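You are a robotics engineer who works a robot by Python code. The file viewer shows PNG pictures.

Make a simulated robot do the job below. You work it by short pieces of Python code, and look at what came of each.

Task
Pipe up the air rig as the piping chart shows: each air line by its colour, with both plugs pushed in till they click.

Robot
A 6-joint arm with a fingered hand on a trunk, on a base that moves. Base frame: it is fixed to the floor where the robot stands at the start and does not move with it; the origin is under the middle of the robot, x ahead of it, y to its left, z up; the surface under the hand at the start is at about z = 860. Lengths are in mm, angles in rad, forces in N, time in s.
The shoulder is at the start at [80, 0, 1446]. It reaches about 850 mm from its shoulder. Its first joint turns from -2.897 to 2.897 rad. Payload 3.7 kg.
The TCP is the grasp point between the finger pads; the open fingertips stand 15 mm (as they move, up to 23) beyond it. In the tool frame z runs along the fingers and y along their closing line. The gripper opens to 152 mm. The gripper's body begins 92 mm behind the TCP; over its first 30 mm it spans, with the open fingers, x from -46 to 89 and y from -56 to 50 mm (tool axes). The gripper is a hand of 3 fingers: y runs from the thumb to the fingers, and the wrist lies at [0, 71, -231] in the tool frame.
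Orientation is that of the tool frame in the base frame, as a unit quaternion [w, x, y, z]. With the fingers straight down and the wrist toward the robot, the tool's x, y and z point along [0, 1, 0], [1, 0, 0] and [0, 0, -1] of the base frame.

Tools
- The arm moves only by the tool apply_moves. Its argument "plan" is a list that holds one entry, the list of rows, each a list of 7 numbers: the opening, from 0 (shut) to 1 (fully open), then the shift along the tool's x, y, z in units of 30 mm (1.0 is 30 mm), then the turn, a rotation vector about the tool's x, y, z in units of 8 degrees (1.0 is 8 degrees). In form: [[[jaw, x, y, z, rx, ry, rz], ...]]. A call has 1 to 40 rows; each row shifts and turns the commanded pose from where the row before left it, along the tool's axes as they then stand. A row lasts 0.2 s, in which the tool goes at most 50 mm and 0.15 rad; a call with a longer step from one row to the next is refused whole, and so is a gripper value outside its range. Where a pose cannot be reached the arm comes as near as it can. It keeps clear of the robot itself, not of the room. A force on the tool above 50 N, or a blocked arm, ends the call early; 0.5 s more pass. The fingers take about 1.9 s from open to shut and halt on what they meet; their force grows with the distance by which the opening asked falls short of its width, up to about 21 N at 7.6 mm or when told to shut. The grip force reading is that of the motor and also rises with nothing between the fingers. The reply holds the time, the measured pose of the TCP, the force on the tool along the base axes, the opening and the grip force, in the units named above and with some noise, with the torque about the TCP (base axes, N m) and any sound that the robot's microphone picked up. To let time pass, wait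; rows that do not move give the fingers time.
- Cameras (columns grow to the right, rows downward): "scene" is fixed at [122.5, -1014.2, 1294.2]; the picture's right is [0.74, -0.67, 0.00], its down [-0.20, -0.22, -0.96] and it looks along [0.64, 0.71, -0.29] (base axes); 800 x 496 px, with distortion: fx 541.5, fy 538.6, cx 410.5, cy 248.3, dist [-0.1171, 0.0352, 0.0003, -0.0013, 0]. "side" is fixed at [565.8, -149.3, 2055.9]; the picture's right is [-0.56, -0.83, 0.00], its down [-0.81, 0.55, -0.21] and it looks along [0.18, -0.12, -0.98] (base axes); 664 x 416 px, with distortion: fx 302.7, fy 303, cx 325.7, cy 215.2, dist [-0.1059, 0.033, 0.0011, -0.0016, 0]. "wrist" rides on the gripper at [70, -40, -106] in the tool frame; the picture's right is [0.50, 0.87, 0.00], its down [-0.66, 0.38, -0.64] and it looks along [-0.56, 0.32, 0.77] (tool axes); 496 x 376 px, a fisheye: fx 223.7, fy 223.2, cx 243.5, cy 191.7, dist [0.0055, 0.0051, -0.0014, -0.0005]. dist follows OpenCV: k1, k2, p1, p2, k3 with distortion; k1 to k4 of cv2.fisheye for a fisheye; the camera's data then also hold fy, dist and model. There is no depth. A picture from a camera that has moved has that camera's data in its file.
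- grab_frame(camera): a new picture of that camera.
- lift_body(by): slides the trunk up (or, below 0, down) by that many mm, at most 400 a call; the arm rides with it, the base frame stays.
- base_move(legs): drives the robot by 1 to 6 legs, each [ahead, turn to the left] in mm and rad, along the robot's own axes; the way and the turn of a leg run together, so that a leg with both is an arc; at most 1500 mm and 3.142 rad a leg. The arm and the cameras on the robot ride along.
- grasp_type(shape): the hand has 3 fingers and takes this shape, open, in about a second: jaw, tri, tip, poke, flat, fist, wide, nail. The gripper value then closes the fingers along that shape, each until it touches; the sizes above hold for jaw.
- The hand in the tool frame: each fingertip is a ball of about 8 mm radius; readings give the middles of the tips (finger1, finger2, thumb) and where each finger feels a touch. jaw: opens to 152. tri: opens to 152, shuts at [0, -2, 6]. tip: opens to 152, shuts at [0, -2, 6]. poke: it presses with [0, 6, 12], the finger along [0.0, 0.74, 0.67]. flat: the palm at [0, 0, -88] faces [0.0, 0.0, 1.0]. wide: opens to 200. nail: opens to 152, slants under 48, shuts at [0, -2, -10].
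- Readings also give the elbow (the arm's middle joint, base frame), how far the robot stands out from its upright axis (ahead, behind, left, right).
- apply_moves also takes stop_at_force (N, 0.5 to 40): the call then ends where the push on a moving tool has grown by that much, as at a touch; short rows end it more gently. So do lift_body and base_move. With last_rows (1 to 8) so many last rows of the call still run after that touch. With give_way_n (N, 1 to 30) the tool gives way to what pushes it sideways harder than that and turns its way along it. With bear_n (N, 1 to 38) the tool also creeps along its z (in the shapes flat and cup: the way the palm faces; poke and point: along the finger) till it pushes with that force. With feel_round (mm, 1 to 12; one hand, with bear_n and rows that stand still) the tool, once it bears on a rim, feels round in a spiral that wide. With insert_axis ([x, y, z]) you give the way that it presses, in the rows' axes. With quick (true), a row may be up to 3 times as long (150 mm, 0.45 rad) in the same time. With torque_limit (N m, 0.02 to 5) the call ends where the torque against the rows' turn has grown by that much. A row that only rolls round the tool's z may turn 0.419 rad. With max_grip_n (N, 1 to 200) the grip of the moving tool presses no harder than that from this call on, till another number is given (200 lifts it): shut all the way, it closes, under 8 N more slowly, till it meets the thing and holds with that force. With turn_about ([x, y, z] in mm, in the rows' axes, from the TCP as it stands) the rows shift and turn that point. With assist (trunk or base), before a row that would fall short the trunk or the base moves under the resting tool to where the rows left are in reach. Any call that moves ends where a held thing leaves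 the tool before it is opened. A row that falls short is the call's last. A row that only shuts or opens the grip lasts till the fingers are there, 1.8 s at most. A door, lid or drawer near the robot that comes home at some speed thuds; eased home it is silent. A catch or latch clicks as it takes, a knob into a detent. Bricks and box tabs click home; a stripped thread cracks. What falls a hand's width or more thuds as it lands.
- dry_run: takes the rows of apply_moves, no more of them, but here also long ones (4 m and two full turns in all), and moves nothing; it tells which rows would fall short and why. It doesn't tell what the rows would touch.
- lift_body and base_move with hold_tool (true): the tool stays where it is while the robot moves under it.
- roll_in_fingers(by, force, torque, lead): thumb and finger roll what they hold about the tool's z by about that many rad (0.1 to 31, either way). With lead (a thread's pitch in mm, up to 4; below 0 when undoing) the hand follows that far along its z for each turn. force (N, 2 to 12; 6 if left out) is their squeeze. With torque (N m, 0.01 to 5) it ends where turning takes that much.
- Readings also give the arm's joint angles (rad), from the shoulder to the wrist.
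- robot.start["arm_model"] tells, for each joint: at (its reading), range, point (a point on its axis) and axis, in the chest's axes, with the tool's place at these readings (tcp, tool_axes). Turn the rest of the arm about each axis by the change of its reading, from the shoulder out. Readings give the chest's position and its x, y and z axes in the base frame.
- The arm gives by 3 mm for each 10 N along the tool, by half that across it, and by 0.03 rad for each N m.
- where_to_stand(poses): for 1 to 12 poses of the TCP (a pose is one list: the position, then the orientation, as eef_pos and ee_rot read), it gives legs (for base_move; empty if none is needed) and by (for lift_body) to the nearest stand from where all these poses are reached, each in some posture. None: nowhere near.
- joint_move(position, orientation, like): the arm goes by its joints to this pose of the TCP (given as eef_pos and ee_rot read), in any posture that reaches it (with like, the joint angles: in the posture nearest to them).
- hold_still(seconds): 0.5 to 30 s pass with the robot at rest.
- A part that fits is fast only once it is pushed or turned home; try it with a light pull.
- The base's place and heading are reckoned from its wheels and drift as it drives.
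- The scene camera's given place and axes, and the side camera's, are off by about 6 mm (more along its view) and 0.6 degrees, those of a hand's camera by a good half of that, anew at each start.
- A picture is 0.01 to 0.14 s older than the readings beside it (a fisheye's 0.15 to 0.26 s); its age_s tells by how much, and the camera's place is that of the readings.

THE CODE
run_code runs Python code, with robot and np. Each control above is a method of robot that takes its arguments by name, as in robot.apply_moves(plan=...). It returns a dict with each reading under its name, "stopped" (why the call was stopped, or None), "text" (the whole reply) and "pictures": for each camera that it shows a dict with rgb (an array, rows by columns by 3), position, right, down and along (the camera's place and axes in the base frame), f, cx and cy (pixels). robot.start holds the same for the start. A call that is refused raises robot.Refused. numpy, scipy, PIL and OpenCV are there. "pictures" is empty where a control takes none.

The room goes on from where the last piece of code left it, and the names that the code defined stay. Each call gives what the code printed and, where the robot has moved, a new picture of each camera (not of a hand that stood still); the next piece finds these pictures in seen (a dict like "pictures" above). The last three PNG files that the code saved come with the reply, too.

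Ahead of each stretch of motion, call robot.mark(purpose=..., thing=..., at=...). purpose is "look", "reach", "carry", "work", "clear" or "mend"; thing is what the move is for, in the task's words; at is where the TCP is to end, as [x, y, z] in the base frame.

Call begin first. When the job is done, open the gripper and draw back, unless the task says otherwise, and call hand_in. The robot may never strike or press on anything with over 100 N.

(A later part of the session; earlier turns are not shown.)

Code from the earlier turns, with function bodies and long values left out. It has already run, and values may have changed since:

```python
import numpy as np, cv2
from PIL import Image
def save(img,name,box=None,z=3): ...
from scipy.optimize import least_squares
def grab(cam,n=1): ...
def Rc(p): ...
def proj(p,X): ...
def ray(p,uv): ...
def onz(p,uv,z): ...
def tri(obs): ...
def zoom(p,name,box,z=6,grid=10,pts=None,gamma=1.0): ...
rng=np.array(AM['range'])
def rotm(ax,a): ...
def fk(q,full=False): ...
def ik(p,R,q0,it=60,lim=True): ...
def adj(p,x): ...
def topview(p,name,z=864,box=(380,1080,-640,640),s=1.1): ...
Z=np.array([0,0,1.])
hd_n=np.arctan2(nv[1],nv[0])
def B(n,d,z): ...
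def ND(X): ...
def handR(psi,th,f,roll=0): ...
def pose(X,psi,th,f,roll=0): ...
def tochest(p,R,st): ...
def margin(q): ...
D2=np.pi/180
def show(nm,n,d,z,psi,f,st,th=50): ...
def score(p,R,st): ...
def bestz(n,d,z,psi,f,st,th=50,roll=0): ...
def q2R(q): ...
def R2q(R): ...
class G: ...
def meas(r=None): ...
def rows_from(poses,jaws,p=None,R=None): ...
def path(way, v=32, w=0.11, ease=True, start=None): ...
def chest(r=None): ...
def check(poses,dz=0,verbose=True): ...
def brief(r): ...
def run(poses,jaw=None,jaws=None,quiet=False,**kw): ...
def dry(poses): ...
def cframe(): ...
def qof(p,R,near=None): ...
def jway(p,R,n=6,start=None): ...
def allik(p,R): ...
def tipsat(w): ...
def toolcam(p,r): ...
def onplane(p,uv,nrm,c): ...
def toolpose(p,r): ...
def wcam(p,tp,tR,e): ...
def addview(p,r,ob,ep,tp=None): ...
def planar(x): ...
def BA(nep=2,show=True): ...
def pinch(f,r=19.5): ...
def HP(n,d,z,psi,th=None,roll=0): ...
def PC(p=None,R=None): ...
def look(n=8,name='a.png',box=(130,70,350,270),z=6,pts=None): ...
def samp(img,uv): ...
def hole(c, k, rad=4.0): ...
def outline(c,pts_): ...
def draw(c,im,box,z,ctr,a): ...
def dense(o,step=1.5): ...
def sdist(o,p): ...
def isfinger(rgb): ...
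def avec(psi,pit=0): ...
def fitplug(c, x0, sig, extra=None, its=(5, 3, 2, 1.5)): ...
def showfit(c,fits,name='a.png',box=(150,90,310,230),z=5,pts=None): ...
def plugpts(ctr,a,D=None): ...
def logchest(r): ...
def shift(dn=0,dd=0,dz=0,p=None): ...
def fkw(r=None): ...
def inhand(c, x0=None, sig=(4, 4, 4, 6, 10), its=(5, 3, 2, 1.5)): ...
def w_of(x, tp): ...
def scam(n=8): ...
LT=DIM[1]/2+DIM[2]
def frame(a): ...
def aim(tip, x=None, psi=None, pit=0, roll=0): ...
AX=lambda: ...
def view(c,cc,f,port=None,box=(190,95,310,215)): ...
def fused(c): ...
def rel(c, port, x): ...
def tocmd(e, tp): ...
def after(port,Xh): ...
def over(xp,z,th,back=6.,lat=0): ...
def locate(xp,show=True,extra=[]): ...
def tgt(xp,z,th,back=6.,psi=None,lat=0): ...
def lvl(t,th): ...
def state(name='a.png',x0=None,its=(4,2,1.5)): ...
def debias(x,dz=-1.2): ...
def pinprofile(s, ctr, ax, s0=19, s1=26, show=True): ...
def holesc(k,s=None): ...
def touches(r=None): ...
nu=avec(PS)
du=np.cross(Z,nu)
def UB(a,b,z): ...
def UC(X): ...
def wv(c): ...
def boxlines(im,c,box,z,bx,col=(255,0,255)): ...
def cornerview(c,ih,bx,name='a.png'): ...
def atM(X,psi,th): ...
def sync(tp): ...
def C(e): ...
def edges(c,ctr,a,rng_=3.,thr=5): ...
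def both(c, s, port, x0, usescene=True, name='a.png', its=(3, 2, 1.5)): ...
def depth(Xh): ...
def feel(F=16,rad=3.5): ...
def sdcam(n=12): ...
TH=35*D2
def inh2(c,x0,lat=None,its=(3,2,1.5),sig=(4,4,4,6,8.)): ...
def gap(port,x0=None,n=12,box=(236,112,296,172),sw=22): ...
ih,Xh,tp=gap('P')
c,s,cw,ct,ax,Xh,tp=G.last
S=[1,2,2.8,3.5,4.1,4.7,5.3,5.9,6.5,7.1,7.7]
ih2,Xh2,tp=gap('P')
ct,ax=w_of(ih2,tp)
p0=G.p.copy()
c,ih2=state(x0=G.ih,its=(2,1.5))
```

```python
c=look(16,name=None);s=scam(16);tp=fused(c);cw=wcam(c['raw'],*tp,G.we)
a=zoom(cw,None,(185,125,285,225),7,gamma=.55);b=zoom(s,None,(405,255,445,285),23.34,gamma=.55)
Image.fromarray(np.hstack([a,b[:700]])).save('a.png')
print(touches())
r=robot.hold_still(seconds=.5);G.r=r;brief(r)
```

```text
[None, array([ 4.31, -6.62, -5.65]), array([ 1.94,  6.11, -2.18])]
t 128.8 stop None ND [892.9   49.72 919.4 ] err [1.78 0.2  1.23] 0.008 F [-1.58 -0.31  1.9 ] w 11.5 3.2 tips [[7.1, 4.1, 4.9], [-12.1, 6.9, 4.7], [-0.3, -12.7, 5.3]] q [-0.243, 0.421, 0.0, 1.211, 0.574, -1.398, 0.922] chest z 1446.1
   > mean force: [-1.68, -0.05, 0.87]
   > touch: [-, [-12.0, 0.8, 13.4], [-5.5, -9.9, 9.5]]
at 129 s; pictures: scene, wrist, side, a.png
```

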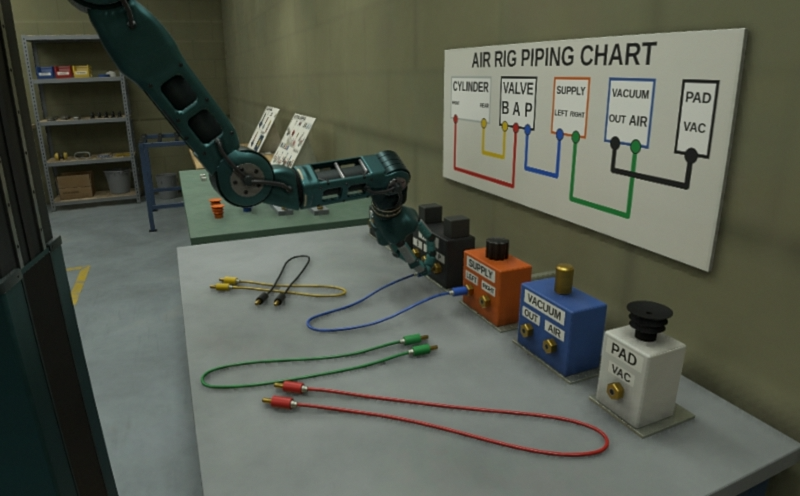

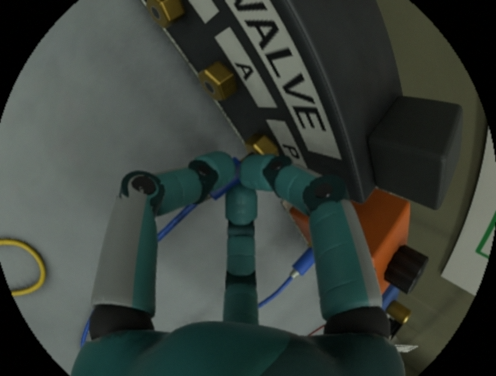

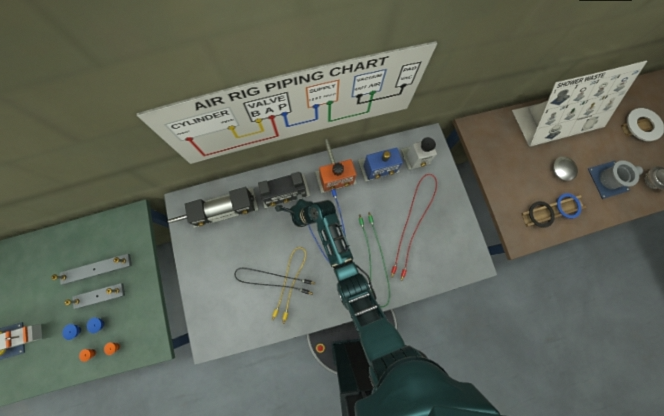

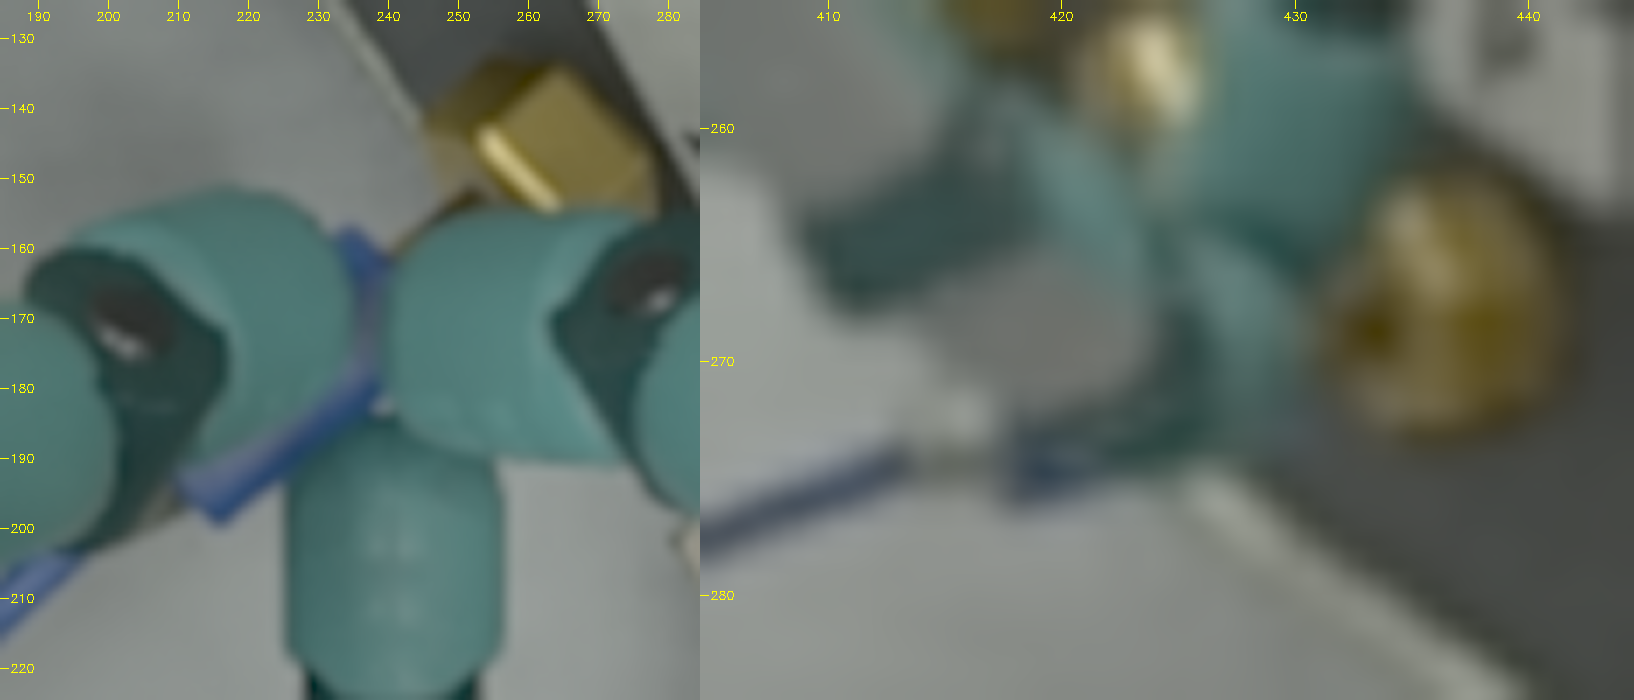

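```python
def inport(c,port,x0,Xh=None,its=(4,2,1.5),name='a.png'):
    # plug with its pin in the port: pose in the world
    tp=fused(c);cw=wcam(c['raw'],*tp,G.we);Xh=G.X[port] if Xh is None else Xh
    def ex(y):
        a=avec(y[3]*D2,y[4]*D2);ct=B(*y[:3]);q=ct+a*((Xh-ct)@nu+1)/(a@nu);v=UC(q)-UC(Xh);return [v[1]/1.,v[2]/.5]
    f=fitplug(cw,x0,np.array([5,4,4,6,8.]),ex,its);ct=B(*f[0][:3]);ax=avec(f[0][3]*D2,f[0][4]*D2)
    print('plug',f[0],f[2],'centre-hole',UC(ct)-UC(Xh),'tip-hole',UC(ct+ax*LT)-UC(Xh))
    if name:
        s=scam();u=proj(s,ct)[0].astype(int);b=np.array([u[0]-22,u[1]-15,u[0]+22,u[1]+15]);im=zoom(s,None,b,20,gamma=.55);draw(s,im,b,20,ct,ax)
        Image.fromarray(np.hstack([showfit(cw,[f],None,(185,120,285,220),6),im])).save(name)
    return f[0],tp
c=look(12,name=None)
x0=np.r_[ND(Xh-AX()*27-Z*3.5),1,7]
y,tp=inport(c,'P',x0,Xh)
print('ref',ND(PC(*tp)))
```

```text
plug [889.99  50.57 900.77  -2.74   6.72] [0.37 0.8  1.27 1.55 2.52] centre-hole [-26.48   1.89  -3.39] tip-hole [3.33 0.27 0.12]
ref [888.32  50.1  908.78]
at 129 s; pictures: a.png
```

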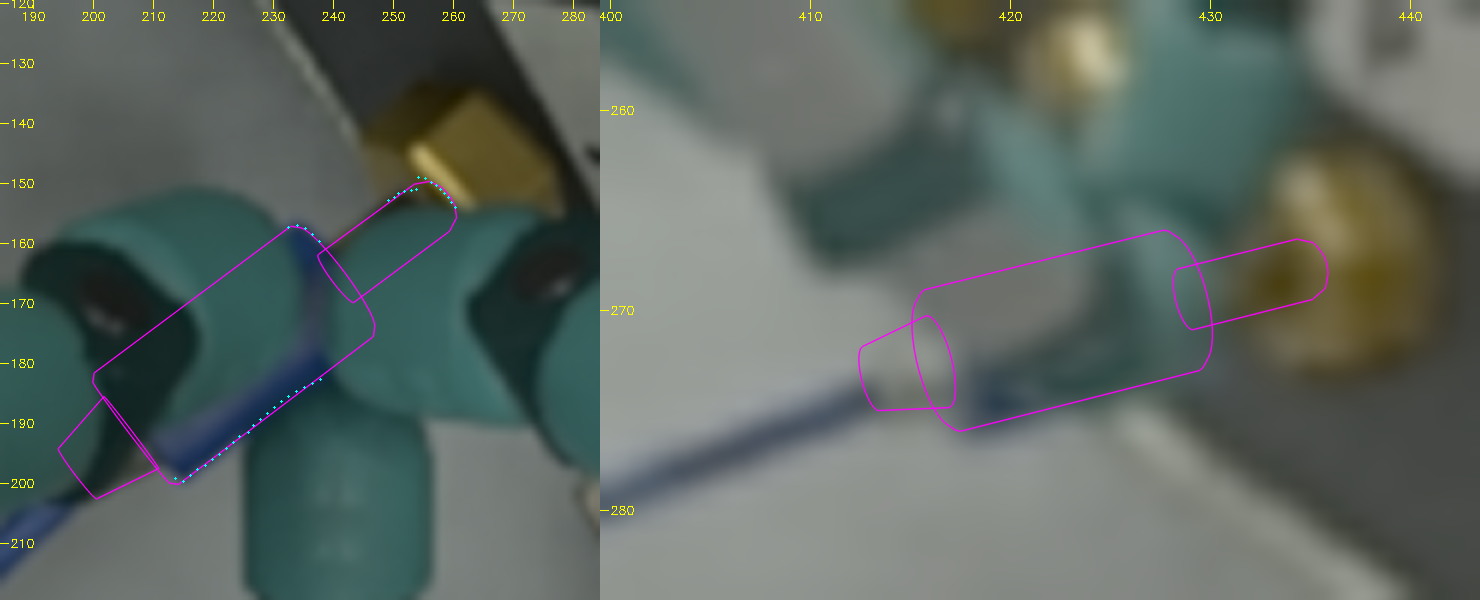

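```python
ax=avec(-1.5*D2,7.5*D2);P0=B(890,50.2,900.6)-ax*4.5;n0,d0,z0=ND(P0)
sync(tp)
seq=[(41,n0+2,z0+3,27),(47,n0+.5,z0-1.5,27),(53,n0,z0-4.2,26),(59,n0,z0-6,24),(65,n0,z0-7,22),(71,n0-.3,z0-7.7,21),(76,n0-.6,z0-8,19),(78,n0-.7,z0-8,0)]
P=[(G.p,G.R)]+[C(HP(n,d0,z,G.psi/D2,th)) for th,n,z,w in seq];J=[25/152]+[w/152 for *_,w in seq]
P+=[P[-1]]*3;J+=[0]*3
check(P)
robot.mark(purpose='mend',thing='deep grip on the second blue plug in VALVE P',at=list(map(float,P[-1][0])))
r=run(P,jaws=J,max_grip_n=5)
TH=78*D2
c=look(12,name=None);print([lvl(t,78) for t in G.r['fingertips']],touches())
y,tp=inport(c,'P',np.r_[ND(Xh-AX()*26.5-Z*2),-1,4],Xh);print('ref',ND(PC(*tp)))
```

```text
rows 12 min margin 0.62 min elbow z 1111.0 max dq 0.25 end [  -0.28    0.12    1.08    1.24   -0.52   -0.19    1.04 1111.49]
t 132.5 stop None ND [881.74  50.35 902.9 ] err [2.55 0.68 1.19] 0.007 F [ 0.67  0.85 -0.4 ] w 12.4 3.4 tips [[12.6, 7.3, 6.5], [-13.1, 7.5, 5.9], [0.2, -13.5, 5.9]] q [-0.276, 0.12, 0.0, 1.093, 1.204, -0.531, -0.147] chest z 1446.1
   > mean force: [0.1, 0.31, 0.2]
   > touch: [[6.6, 5.6, 9.0], [-6.7, 4.4, 5.8], [-1.0, -8.2, 4.9]]
   > joints allow a turn about the tool's z of: [1.047, -2.618]
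[array([ 5.54, -0.02, 23.68]), array([  0.35, -13.05,   2.13]), array([ 0.56, 11.79,  3.12])] [array([ 6.73, -1.55, 17.24]), array([ 1.08, -7.16,  6.05]), array([-0.08,  6.6 ,  4.91])]
plug [889.75  50.51 902.27  -2.01   3.7 ] [0.79 0.66 0.59 0.86 0.92] centre-hole [-26.72   1.82  -1.9 ] tip-hole [3.25 0.58 0.04]
ref [885.59  50.99 892.81]
at 132 s; pictures: scene, wrist, side, a.png
```

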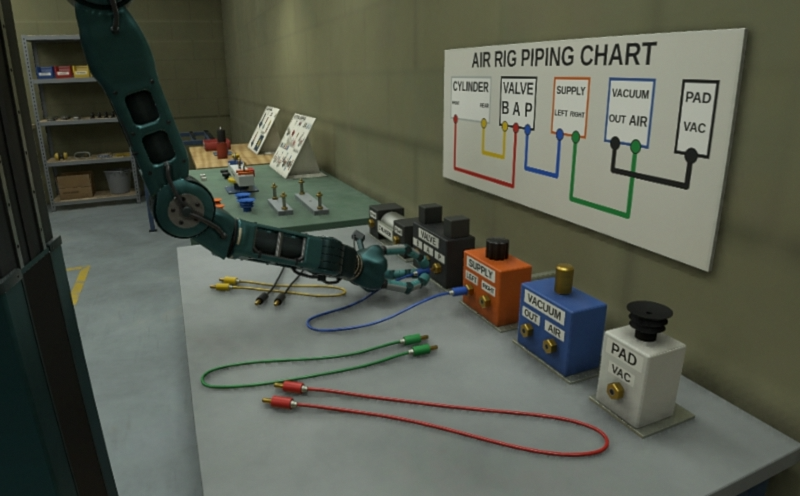

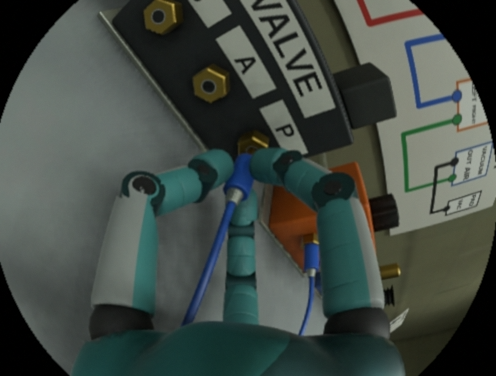

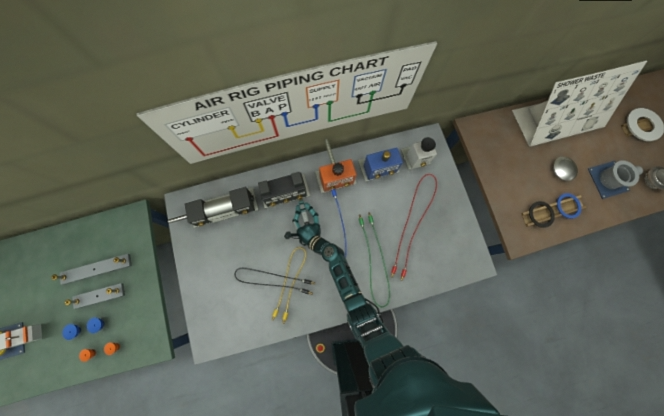

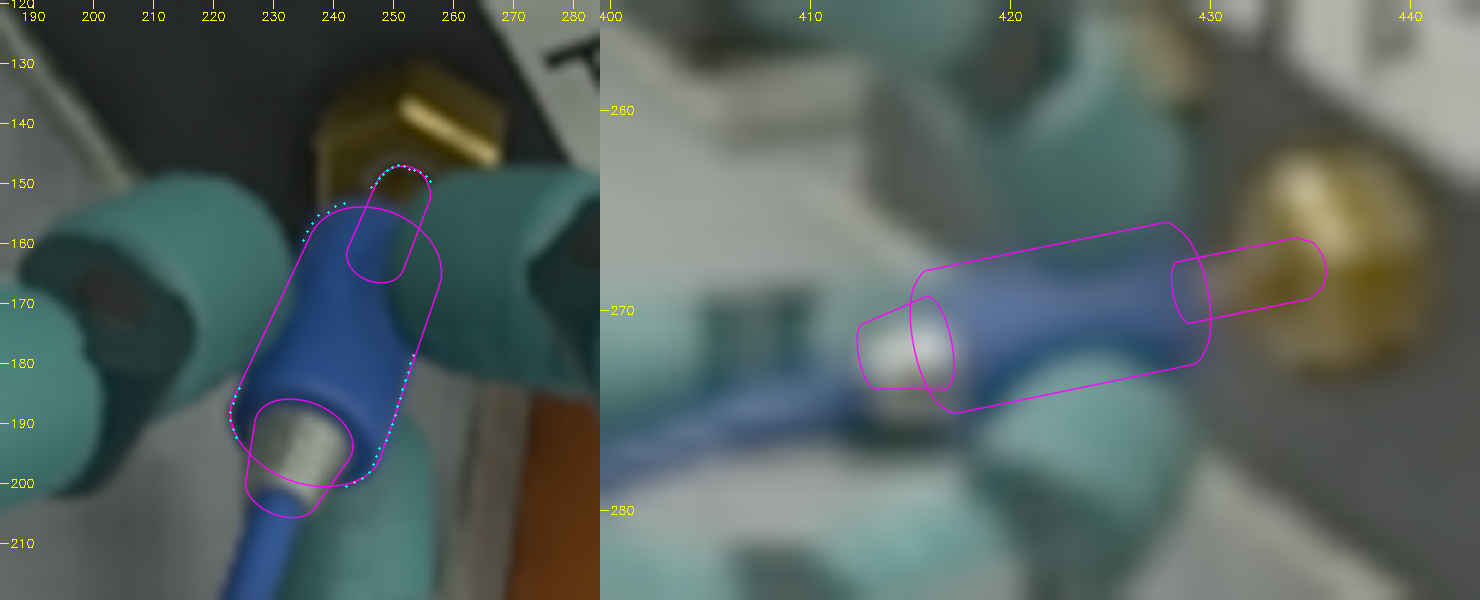

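```python
def heard(r): return [l for l in r['text'].split('\n') if l.startswith('heard')]
def home(name,db,dz,L=23.,F=20):
    p0=G.p.copy();m0=meas()[0];o=du*db+Z*dz
    robot.mark(purpose='work',thing=name,at=list(map(float,m0+AX()*13+o)))
    S=[0,.3]+list(np.linspace(1.5,L,12))
    r=run([(p0+AX()*s_+o*min(1,(i+1)/2.),G.R) for i,s_ in enumerate(S)],jaw=0,max_grip_n=200,stop_at_force=F,quiet=True)
    print('push: stop',r['stopped'],heard(r),'F',ND(np.array(r['force'])),'moved',UC(meas()[0])-UC(m0),'cmd-meas',UC(G.p)-UC(meas()[0]),'w',r['grip_width'],r['grip_force'],r['fingertips'])
    return r
def pull(name,L=17):
    p0=G.p.copy();m0=meas()[0]
    robot.mark(purpose='work',thing='light pull on '+name,at=list(map(float,m0-AX()*3)))
    r=run([(p0-AX()*s_,G.R) for s_ in np.array([.2,.45,.7,.88,1,1,1])*L],quiet=True)
    print('pull:',r['stopped'],heard(r),'F',ND(np.array(r['force'])),[l for l in r['text'].split('\n') if l.startswith('mean')],'moved',UC(meas()[0])-UC(m0))
    return r
r=home('second blue plug into VALVE P',-1.0,2.2)
if heard(r) and not r['stopped']:r=pull('the blue plug in VALVE P',18)
c=look(8,name=None);y,tp=inport(c,'P',np.r_[ND(Xh-AX()*14.3),0,0],Xh)
```

```text
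push: stop stopped in row 14: the force on the tool changed by as much as was asked; the commanded pose now lies on the row's line, as far along as the tool got [] F [-6.39  0.84  3.9 ] moved [ 9.44 -1.89  1.8 ] cmd-meas [0. 0. 0.] w 14.7 20.4 [[11.3, 7.8, 5.0], [-11.8, 7.2, 4.3], [-0.3, -13.5, 5.2]]
plug [899.33  48.26 902.09   5.94   6.57] [0.63 0.5  0.46 0.94 0.84] centre-hole [-17.16  -0.48  -2.08] tip-hole [12.56  2.42  1.36]
at 136 s; pictures: scene, wrist, side, a.png
```

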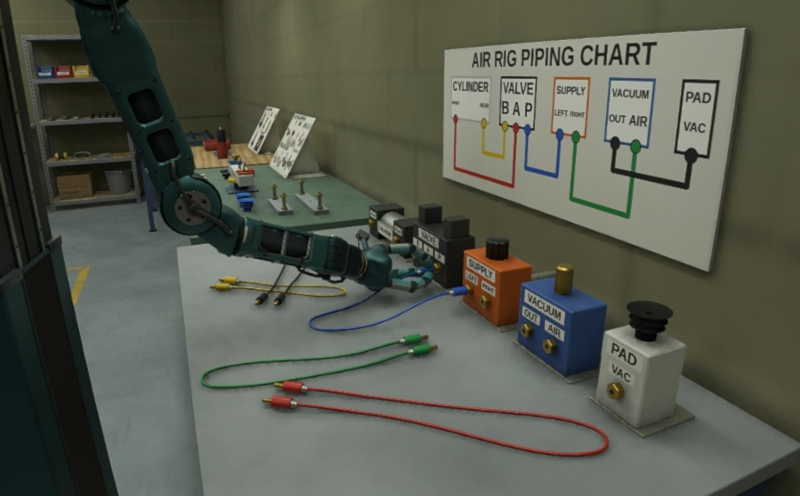

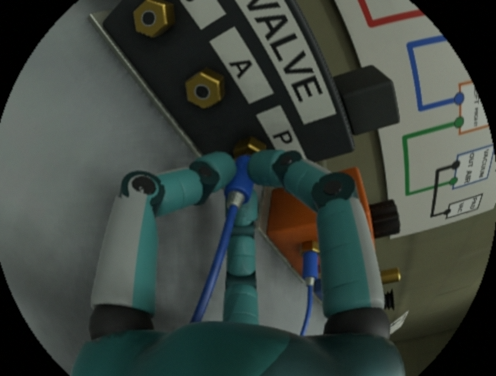

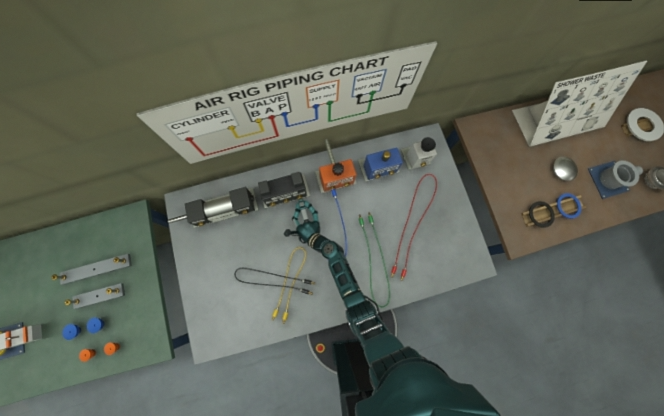

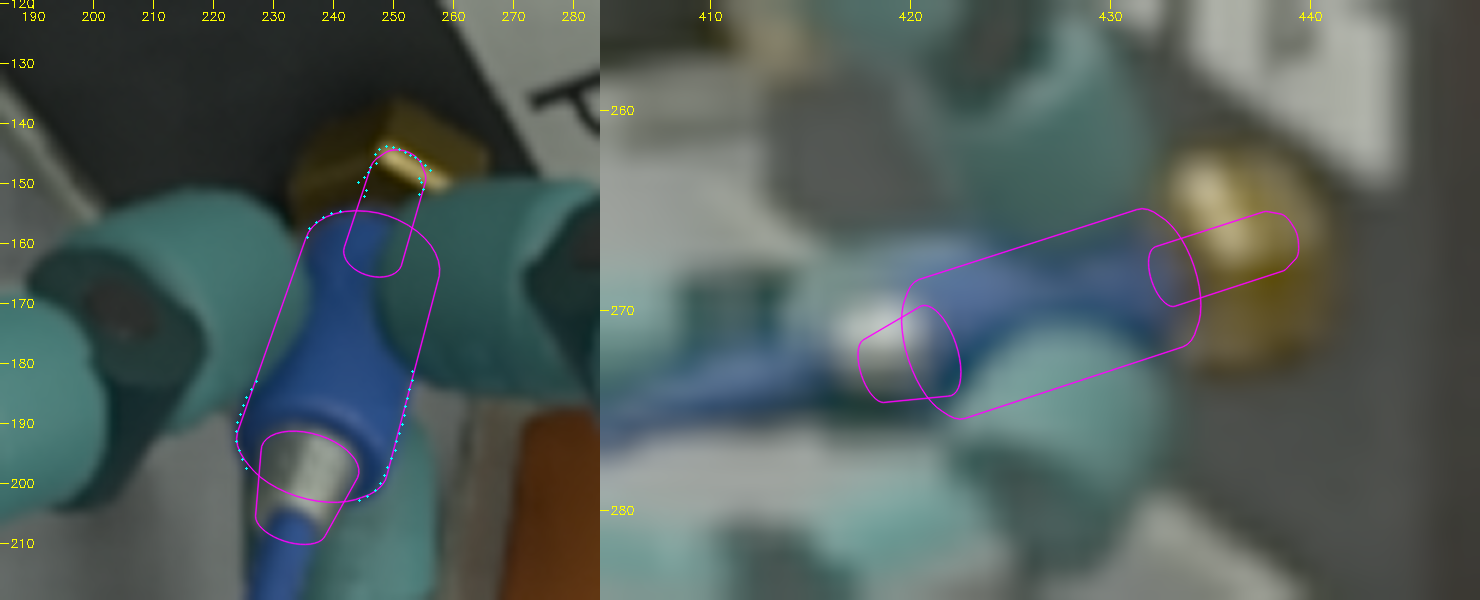

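```python
p0=G.p.copy();m0=meas()[0]
r=run([(p0+AX()*s_+Z*min(1,s_/3),G.R) for s_ in [2,4,6,7.5,9,10.5,12,13.5,15]],stop_at_force=24)
print('moved',UC(meas()[0])-UC(m0))
def inport(c,port,x0,Xh=None,its=(4,2,1.5),name='a.png',sp=4.):
    tp=fused(c);cw=wcam(c['raw'],*tp,G.we);Xh=G.X[port] if Xh is None else Xh
    x0=np.array(x0,float);x=x0.copy();sig=np.array([5,4,4,sp,sp])
    for rg in its:
        E=edges(cw,B(*x[:3]),avec(x[3]*D2,x[4]*D2),rg)
        def res(y):
            a=avec(y[3]*D2,y[4]*D2);ct=B(*y[:3]);b,_,_=plugpts(ct,a);r=sdist(outline(cw,b),E[0])/.5;r=np.sign(r)*np.sqrt(2*np.log1p(r*r/2))*.6
            q=ct+a*((Xh-ct)@nu+1)/(a@nu);v=UC(q)-UC(Xh);return np.r_[r,(y-x0)/sig,v[1]/1.,v[2]/.5]
        x=least_squares(res,x).x
    ct=B(*x[:3]);ax=avec(x[3]*D2,x[4]*D2);print('plug',x,'centre-hole',UC(ct)-UC(Xh),'depth %.1f'%((ct+ax*LT-Xh)@nu))
    if name:
        s=scam();u=proj(s,ct)[0].astype(int);b=np.array([u[0]-22,u[1]-15,u[0]+22,u[1]+15]);im=zoom(s,None,b,20,gamma=.55);draw(s,im,b,20,ct,ax)
        Image.fromarray(np.hstack([showfit(cw,[(x,[E[0],np.zeros((0,2))],0)],None,(185,120,285,220),6),im])).save(name)
    return x,tp
c=look(8,name=None);y,tp=inport(c,'P',np.r_[ND(Xh-AX()*15),0,0],Xh,sp=2)
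```

```text
t 138.0 stop None ND [897.55  50.   905.6 ] err [-8.64  1.37 -0.1 ] 0.007 F [-22.61   1.8    4.8 ] w 15.5 21.0 tips [[11.3, 7.8, 5.0], [-11.8, 7.3, 3.8], [-0.3, -13.5, 5.2]] q [-0.262, 0.19, 0.0, 0.998, 1.236, -0.541, -0.188] chest z 1445.7
   > touch: [[6.7, 4.1, 6.2], [-6.9, 4.2, 3.7], [0.4, -7.9, 3.8]]
   > joints allow a turn about the tool's z of: [0.698, -2.443]
   > heard: snap
moved [6.37 1.43 0.9 ]
plug [904.19  50.18 903.8    0.07   0.97] centre-hole [-12.29   1.4   -0.37] depth 17.8
at 138 s; pictures: scene, wrist, side, a.png
```

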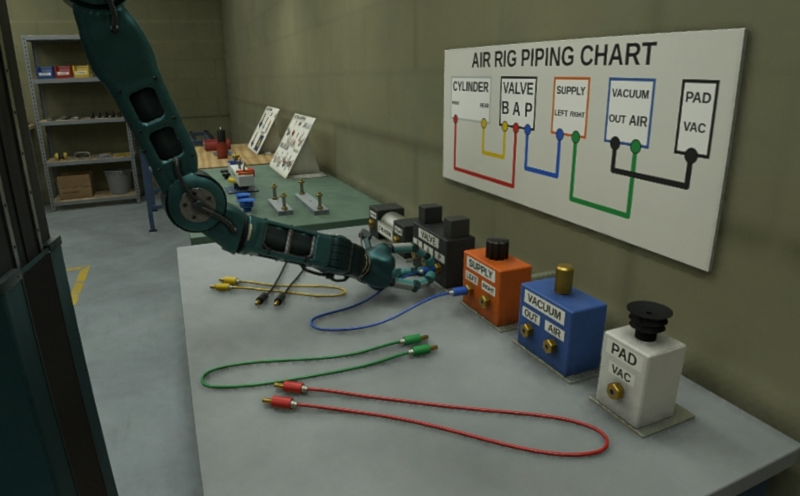

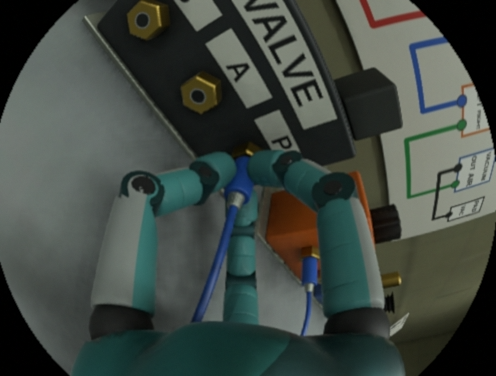

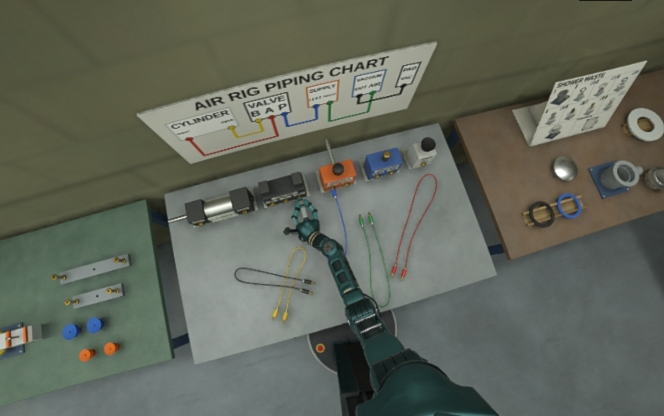

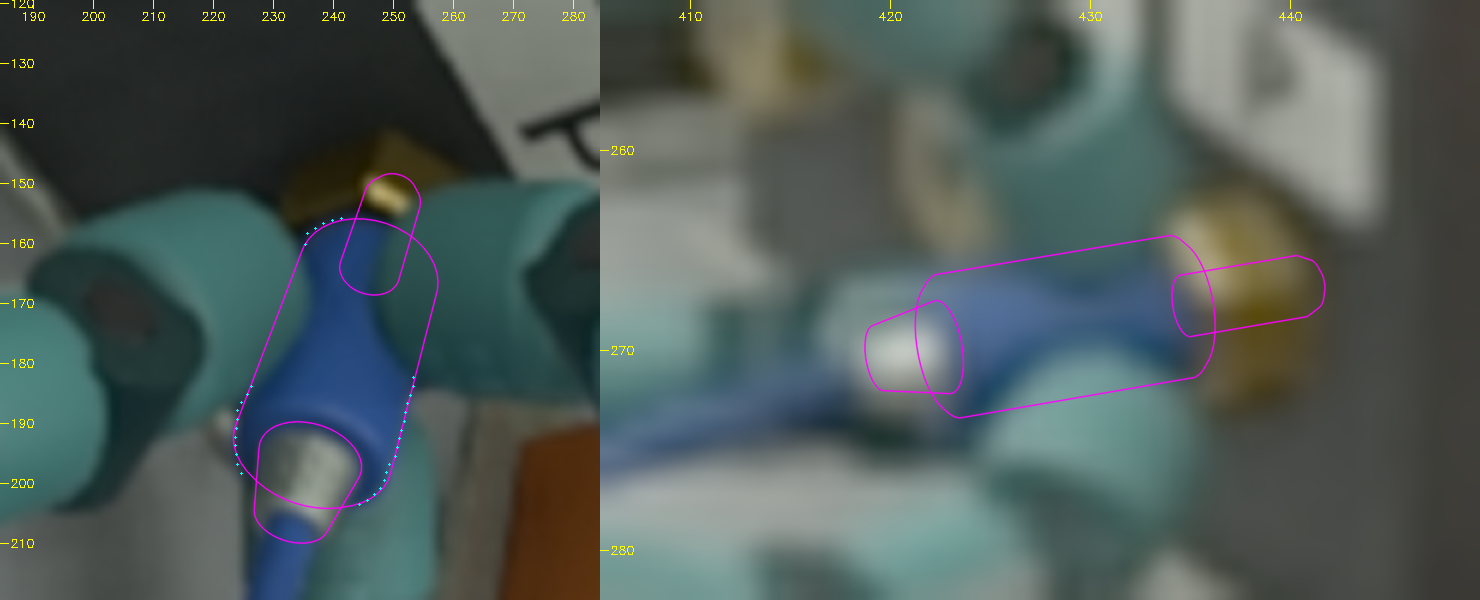

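```python
r=pull('the blue plug in VALVE P',19)
sd=sdcam();s=scam()
topview(sd,'a.png',z=867,box=(400,1000,-560,560),s=1.2)
for nm,x0 in(('gL',[770,-162,G.zp,0,0]),('gR',[769,-202,G.zp,0,0])):
    f=fitplug(s,x0,np.array([5,5,.05,5,.05]),its=(2,1.5,1.));print(nm,f[0],f[2])
print(UC(G.X['RIGHT']),ND(G.X['RIGHT']),ND(G.X['AIR']))
```

```text
pull: None [] F [5.85 0.78 0.3 ] ['mean force: [6.14, -0.79, -0.07]'] moved [-2.88  0.12 -0.7 ]
gL [ 768.87 -164.72  866.93   -1.84   -0.  ] [0.6  0.48 0.05 1.75 0.05]
gR [ 767.43 -204.97  866.93   -1.6    -0.  ] [0.55 0.44 0.05 1.64 0.05]
[  0.03 -58.65 904.14] [ 917.95 -144.65  904.14] [ 919.21 -335.04  904.12]
at 140 s; pictures: scene, wrist, side, a.png
```

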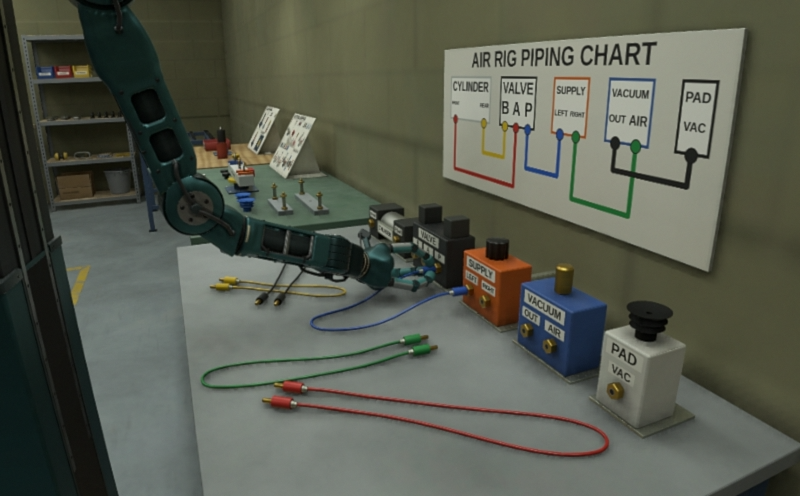

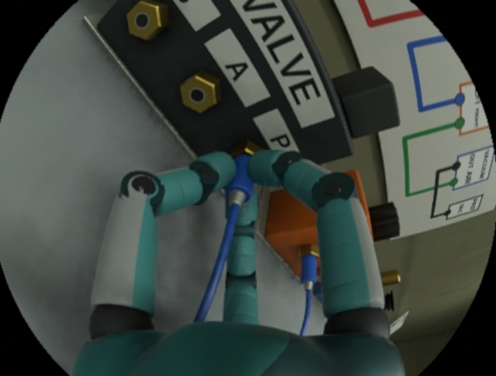

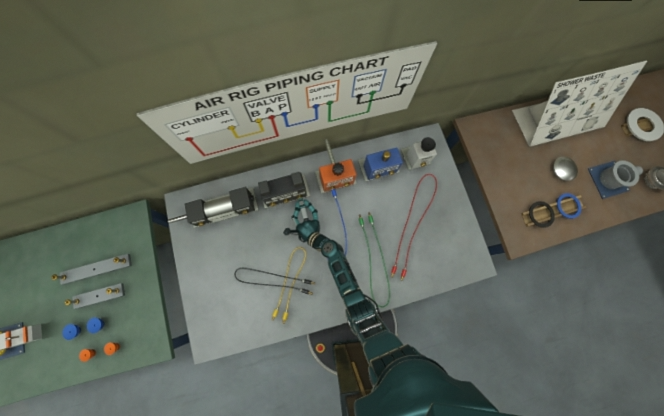

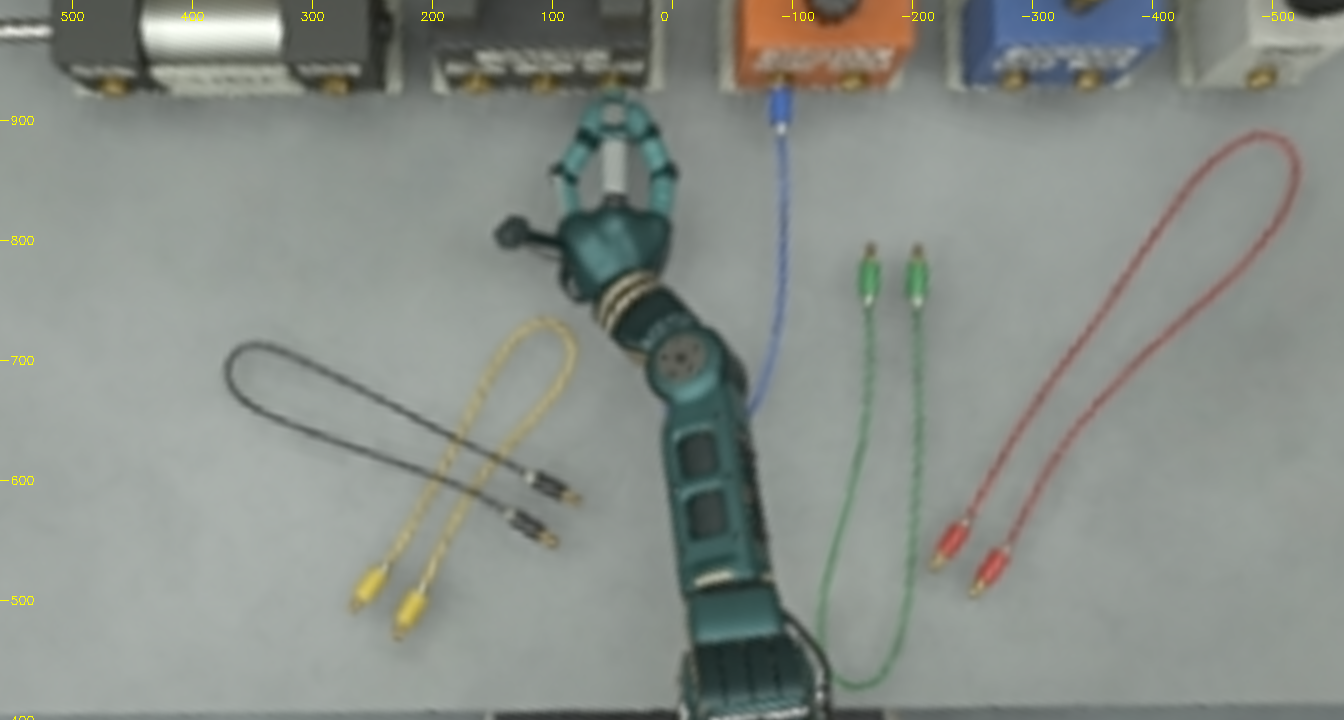

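```python
print(G.chest,G.head,G.r['robot x, y, heading'])
st0=G.r['robot x, y, heading']
def portposes(k,roll=0):
    n,d,z=ND(G.X[k]);return [HP(n-60,d,z+12,0,35,roll),HP(n-33,d,z+4,0,35,roll),HP(n-31,d,z-8,0,55,roll),HP(n-31,d,z-11,0,78,roll),HP(n-8,d,z-9,0,78,roll)]
def sc(poses,zc,st=None):
    st=st or st0;return min(score(p,R,(st[0],st[1],st[2],zc))[0] for p,R in poses)
zs=list(range(1240,1481,20));print('      ',zs)
for k in['RIGHT','AIR','OUT','VAC','A','B','REAR','FRONT']:print('%6s'%k,' '.join('%5.2f'%max(-1,sc(portposes(k),z)) for z in zs))
for k,(n,d,h) in dict(gL=(769,-164,-1),gR=(768,-204,-1),kF=(597,106,-117),kN=(561,123,-117),rL=(551,-232,143),rR=(528,-265,143),yR=(492.5,218,152),yL=(512,254,152)).items():
    x=[n,d,0,h];print('%6s'%k,' '.join('%5.2f'%max(-1,sc([tgt(x,870,35,7),tgt(x,900,35,7)],z)) for z in zs))
```

```text
[ 252.5 -126.5 1446. ] -0.4657 [253.1, -123.9, -0.465]
       [1240, 1260, 1280, 1300, 1320, 1340, 1360, 1380, 1400, 1420, 1440, 1460, 1480]
 RIGHT -0.41 -0.22 -0.03  0.08  0.13  0.18  0.23  0.29  0.35  0.37  0.26  0.11 -1.00
   AIR -0.15 -0.11 -0.06 -0.02  0.03  0.08  0.13  0.19  0.09 -1.00 -1.00 -1.00 -1.00
   OUT -0.28 -0.10 -0.06 -0.01  0.04  0.09  0.14  0.19  0.25  0.17 -0.07 -1.00 -1.00
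   VAC -1.00 -1.00 -1.00 -1.00 -1.00 -1.00 -1.00 -1.00 -1.00 -1.00 -1.00 -1.00 -1.00
     A -0.24 -0.06  0.13  0.33  0.46  0.49  0.43  0.35  0.24  0.09 -1.00 -1.00 -1.00
     B -0.11  0.08  0.27  0.45  0.41  0.36  0.29  0.17 -0.03 -1.00 -1.00 -1.00 -1.00
  REAR  0.04 -0.04 -1.00 -1.00 -1.00 -1.00 -1.00 -1.00 -1.00 -1.00 -1.00 -1.00 -1.00
 FRONT -1.00 -1.00 -1.00 -1.00 -1.00 -1.00 -1.00 -1.00 -1.00 -1.00 -1.00 -1.00 -1.00
    gL -0.25 -0.15 -0.09 -0.04  0.01  0.07  0.13  0.19  0.25  0.31  0.37  0.43  0.49
    gR -0.24 -0.19 -0.14 -0.09 -0.04  0.02  0.07  0.13  0.19  0.25  0.31  0.37  0.43
    kF -0.16 -0.12 -0.08 -0.03  0.02  0.07  0.13  0.18  0.24  0.31  0.22  0.09 -1.00
    kN -0.22 -0.18 -0.13 -0.09 -0.04  0.01  0.07  0.12  0.18  0.25  0.25  0.14 -1.00
    rL -0.62 -0.58 -0.54 -0.50 -0.45 -0.40 -0.34 -0.28 -0.22 -0.16 -0.10 -0.03  0.03
    rR -0.56 -0.53 -0.49 -0.44 -0.40 -0.34 -0.29 -0.23 -0.17 -0.11 -0.05  0.01  0.08
    yR -0.78 -0.72 -0.66 -0.60 -0.54 -0.48 -0.41 -0.34 -0.26 -0.18 -0.09 -0.06 -1.00
    yL -0.65 -0.60 -0.54 -0.48 -0.41 -0.34 -0.26 -0.18 -0.08 -1.00 -1.00 -1.00 -1.00
at 140 s; pictures: none, as the robot has not moved
```

```python
st0=[*ND(G.chest)[:2],G.head-hd_n];print(st0,rng)
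PK=dict(gL=(769,-164,-1),gR=(768,-204,-1),kF=(597,106,-117),kN=(561,123,-117),rL=(551,-232,143),rR=(528,-265,143),yR=(492.5,218,152),yL=(512,254,152))
def pickposes(k):
    n,d,h=PK[k];x=[n,d,0,h];return [tgt(x,870,35,7),tgt(x,900,35,7)]
def table(st):
    print('      ',zs)
    for k in['RIGHT','AIR','OUT','VAC','A','B','REAR','FRONT']:print('%6s'%k,' '.join('%5.2f'%max(-1,sc(portposes(k),z,st)) for z in zs))
    for k in PK:print('%6s'%k,' '.join('%5.2f'%max(-1,sc(pickposes(k),z,st)) for z in zs))
table(st0)
```

```text
[np.float64(279.4425956523081), np.float64(-40.86974106965499), np.float64(-0.146485508920165)] [[-2.86  2.86]
 [-1.15  2.16]
 [ 0.    0.  ]
 [ 0.03  2.57]
 [-2.86  2.86]
 [-2.01  0.96]
 [-3.    3.  ]]
       [1240, 1260, 1280, 1300, 1320, 1340, 1360, 1380, 1400, 1420, 1440, 1460, 1480]
 RIGHT -0.41 -0.22 -0.12 -0.07 -0.03  0.02  0.08  0.13  0.19  0.24  0.28  0.13 -1.00
   AIR -0.19 -0.15 -0.10 -0.05 -0.00  0.05 -0.02 -1.00 -1.00 -1.00 -1.00 -1.00 -1.00
   OUT -0.22 -0.18 -0.14 -0.10 -0.05  0.00  0.05  0.11  0.08 -1.00 -1.00 -1.00 -1.00
   VAC -1.00 -1.00 -1.00 -1.00 -1.00 -1.00 -1.00 -1.00 -1.00 -1.00 -1.00 -1.00 -1.00
     A -0.46 -0.27 -0.08  0.12  0.25  0.30  0.36  0.42  0.48  0.47  0.37  0.26  0.09
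     B -0.42 -0.23 -0.04  0.15  0.32  0.38  0.44  0.50  0.49  0.40  0.29  0.15 -1.00
  REAR -0.21 -0.02  0.17  0.36  0.52  0.48  0.40  0.31  0.20  0.02 -1.00 -1.00 -1.00
 FRONT -1.00 -1.00 -1.00 -1.00 -1.00 -1.00 -1.00 -1.00 -1.00 -1.00 -1.00 -1.00 -1.00
    gL -0.35 -0.30 -0.26 -0.21 -0.16 -0.10 -0.05  0.01  0.06  0.12  0.18  0.24  0.30
    gR -0.37 -0.33 -0.29 -0.24 -0.19 -0.14 -0.09 -0.03  0.02  0.08  0.14  0.20  0.27
    kF -0.28 -0.23 -0.19 -0.14 -0.08 -0.03  0.02  0.08  0.14  0.19  0.25  0.32  0.38
    kN -0.34 -0.30 -0.25 -0.20 -0.15 -0.10 -0.05  0.01  0.07  0.12  0.18  0.24  0.31
    rL -0.43 -0.39 -0.35 -0.31 -0.26 -0.21 -0.15 -0.10 -0.04  0.02  0.08  0.14  0.21
    rR -0.38 -0.33 -0.29 -0.24 -0.19 -0.14 -0.09 -0.03  0.02  0.08  0.14  0.20  0.27
    yR -1.00 -0.97 -0.90 -0.83 -0.77 -0.70 -0.63 -0.55 -0.48 -0.41 -0.34 -0.26 -0.18
    yL -0.95 -0.89 -0.83 -0.76 -0.70 -0.63 -0.56 -0.49 -0.42 -0.35 -0.27 -0.19 -0.11
at 140 s; pictures: none, as the robot has not moved
```

```python
def best(poses,st,zr=range(1240,1481,10)):
    return max((round(sc(poses,z,st),2),z) for z in zr)
for k in['AIR','OUT','VAC','REAR','FRONT']:
    print(k,[(ro,best(portposes(k,ro),st0)) for ro in(-45,-30,-15,0,15,30)])
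for h in(-70,-45,-8,30,60):
    st=[st0[0],st0[1],h*D2];print(h,{k:best(portposes(k),st) for k in['AIR','VAC','FRONT']},{k:best(pickposes(k),st) for k in PK})
```

```text
AIR [(-45, (np.float64(0.39), 1380)), (-30, (np.float64(0.29), 1380)), (-15, (np.float64(0.17), 1370)), (0, (np.float64(0.08), 1350)), (15, (np.float64(-0.1), 1260)), (30, (-9, 1480))]
OUT [(-45, (np.float64(0.44), 1400)), (-30, (np.float64(0.35), 1410)), (-15, (np.float64(0.23), 1410)), (0, (np.float64(0.14), 1390)), (15, (np.float64(0.03), 1350)), (30, (np.float64(-0.14), 1250))]
VAC [(-45, (np.float64(0.24), 1270)), (-30, (np.float64(0.12), 1250)), (-15, (-9, 1480)), (0, (-9, 1480)), (15, (-9, 1480)), (30, (-9, 1480))]
REAR [(-45, (-9, 1480)), (-30, (np.float64(0.19), 1270)), (-15, (np.float64(0.4), 1310)), (0, (np.float64(0.52), 1320)), (15, (np.float64(0.51), 1320)), (30, (np.float64(0.49), 1320))]
FRONT [(-45, (-9, 1480)), (-30, (-9, 1480)), (-15, (-9, 1480)), (0, (-9, 1480)), (15, (np.float64(0.09), 1240)), (30, (np.float64(0.09), 1240))]
-70 {'AIR': (np.float64(0.13), 1340), 'VAC': (-9, 1480), 'FRONT': (-9, 1480)} {'gL': (np.float64(0.45), 1480), 'gR': (np.float64(0.41), 1480), 'kF': (np.float64(0.37), 1440), 'kN': (np.float64(0.34), 1450), 'rL': (np.float64(0.12), 1480), 'rR': (np.float64(0.16), 1480), 'yR': (np.float64(0.02), 1480), 'yL': (np.float64(-0.06), 1430)}
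-45 {'AIR': (np.float64(0.13), 1360), 'VAC': (-9, 1480), 'FRONT': (-9, 1480)} {'gL': (np.float64(0.39), 1480), 'gR': (np.float64(0.34), 1480), 'kF': (np.float64(0.39), 1470), 'kN': (np.float64(0.36), 1480), 'rL': (np.float64(0.13), 1480), 'rR': (np.float64(0.18), 1480), 'yR': (np.float64(-0.09), 1480), 'yL': (np.float64(-0.01), 1470)}
-8 {'AIR': (np.float64(0.08), 1350), 'VAC': (-9, 1480), 'FRONT': (-9, 1480)} {'gL': (np.float64(0.3), 1480), 'gR': (np.float64(0.27), 1480), 'kF': (np.float64(0.38), 1480), 'kN': (np.float64(0.31), 1480), 'rL': (np.float64(0.21), 1480), 'rR': (np.float64(0.27), 1480), 'yR': (np.float64(-0.18), 1480), 'yL': (np.float64(-0.11), 1480)}
30 {'AIR': (np.float64(-0.03), 1260), 'VAC': (-9, 1480), 'FRONT': (np.float64(0.12), 1240)} {'gL': (np.float64(0.28), 1480), 'gR': (np.float64(0.27), 1480), 'kF': (np.float64(0.36), 1480), 'kN': (np.float64(0.35), 1480), 'rL': (np.float64(0.31), 1480), 'rR': (np.float64(0.37), 1480), 'yR': (np.float64(-0.21), 1480), 'yL': (np.float64(-0.17), 1480)}
60 {'AIR': (-9, 1480), 'VAC': (-9, 1480), 'FRONT': (np.float64(0.08), 1240)} {'gL': (np.float64(0.3), 1480), 'gR': (np.float64(0.26), 1460), 'kF': (np.float64(0.26), 1480), 'kN': (np.float64(0.35), 1480), 'rL': (np.float64(0.29), 1450), 'rR': (np.float64(0.32), 1440), 'yR': (np.float64(-0.19), 1480), 'yL': (np.float64(-0.15), 1480)}
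at 140 s; pictures: none, as the robot has not moved
```

```python
sd=sdcam()
a=zoom(sd,None,(290,300,450,416),6,gamma=.55,pts=proj(sd,np.array([B(279,-41,z) for z in(200,400,600,860,1000,1200)])))
Image.fromarray(a).save('a.png')
s=scam();zoom(s,'b.png',(0,0,260,496),2,gamma=.5,grid=50,pts=proj(s,np.array([B(279,-41,z) for z in(600,860,1000,1200,1400)]+[B(412,d,860) for d in(-300,-200,-100,0,100)])));
print(robot.start['text'][:3000])
```

```text
t: 0.0
eef_pos: [533.5, 67.9, 922.7]
ee_rot: [0.0, 0.707, 0.707, 0.0]
force: [0.2, 1.2, 1.4]
wrist_torque: [0.0, 0.03, 0.01]
grip_width: 151.9
grip_force: 0.0
shape: jaw
fingertips: [[72.9, 41.5, 6.8], [-73.3, 41.9, 5.7], [0.4, -83.9, 5.4]]
joint angles: [-0.126, 0.871, 0.0, 0.447, 0.089, -2.011, 0.136]
elbow: [359.3, 37.8, 1252.9]
trunk travel left (down, up): [-806.0, 34.0]
robot x, y, heading: [-1.1, -0.2, 0.002]
stands out: [658.0, 268.0, 304.0, 304.0]
chest position: [0.8, 0.2, 1445.0]
chest axes: [[1.0, 0.0, 0.0], [0.0, 1.0, 0.0], [0.0, 0.0, 1.0]]
at 140 s; pictures: a.png, b.png
```

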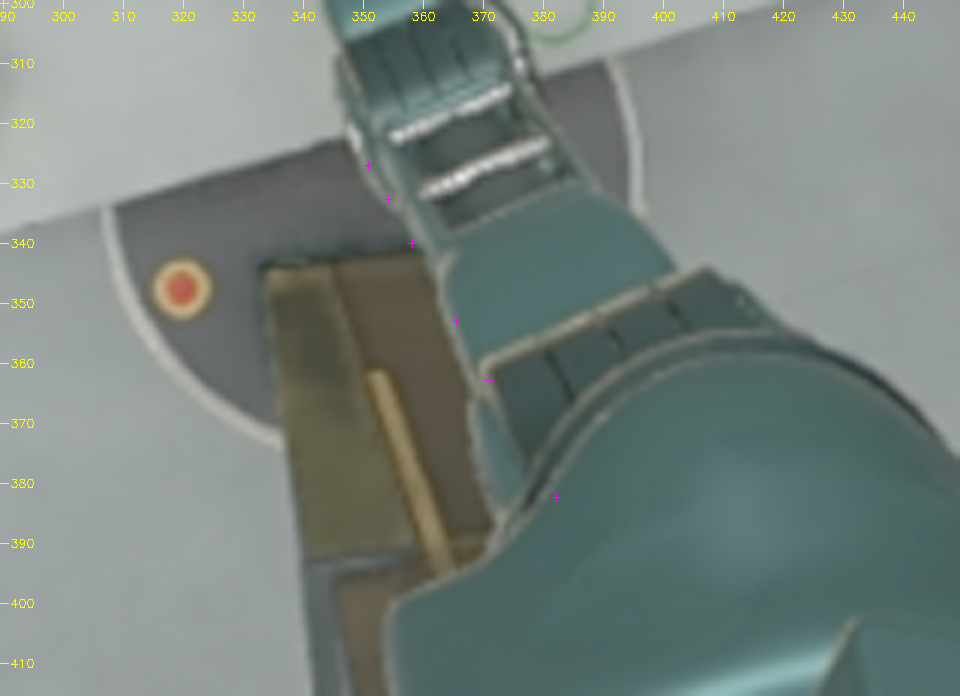

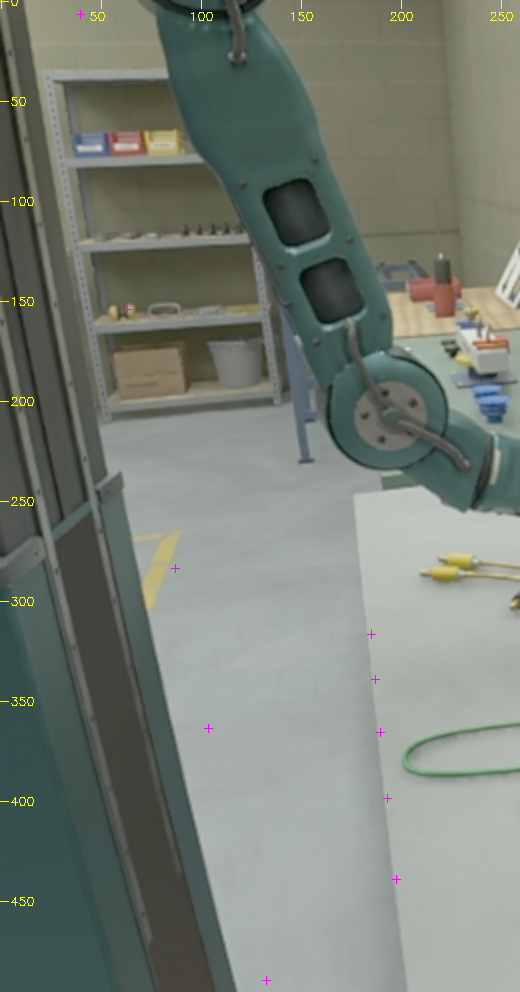

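```python
def colfront(h): return max(a*np.cos(h)-b*np.sin(h) for a in(-50,-235) for b in(-120,120))
PP={k:portposes(k)[1:2]+portposes(k)[3:] for k in['RIGHT','AIR','OUT','VAC','A','B','REAR','FRONT']};PP.update({k:pickposes(k)[:1] for k in PK})
ZR=np.arange(1260,1481,20)
import time;t0=time.time()
TAB={}
for h in(-60,-40,-20,0,20,40,60):
    for n in(160,200,240,280,320,360,400):
        if n+colfront(h*D2)>385:continue
        for d in range(-350,401,75):
            st=[n,d,h*D2];TAB[n,d,h]={k:np.array([sc(P_,z,st) for z in ZR]) for k,P_ in PP.items()} if False else None
print(len(TAB));t0=time.time();x=[sc(P_,1400,st0) for P_ in PP.values()];print(time.time()-t0)
```

```text
407
0.013300657272338867
at 140 s; pictures: none, as the robot has not moved
```

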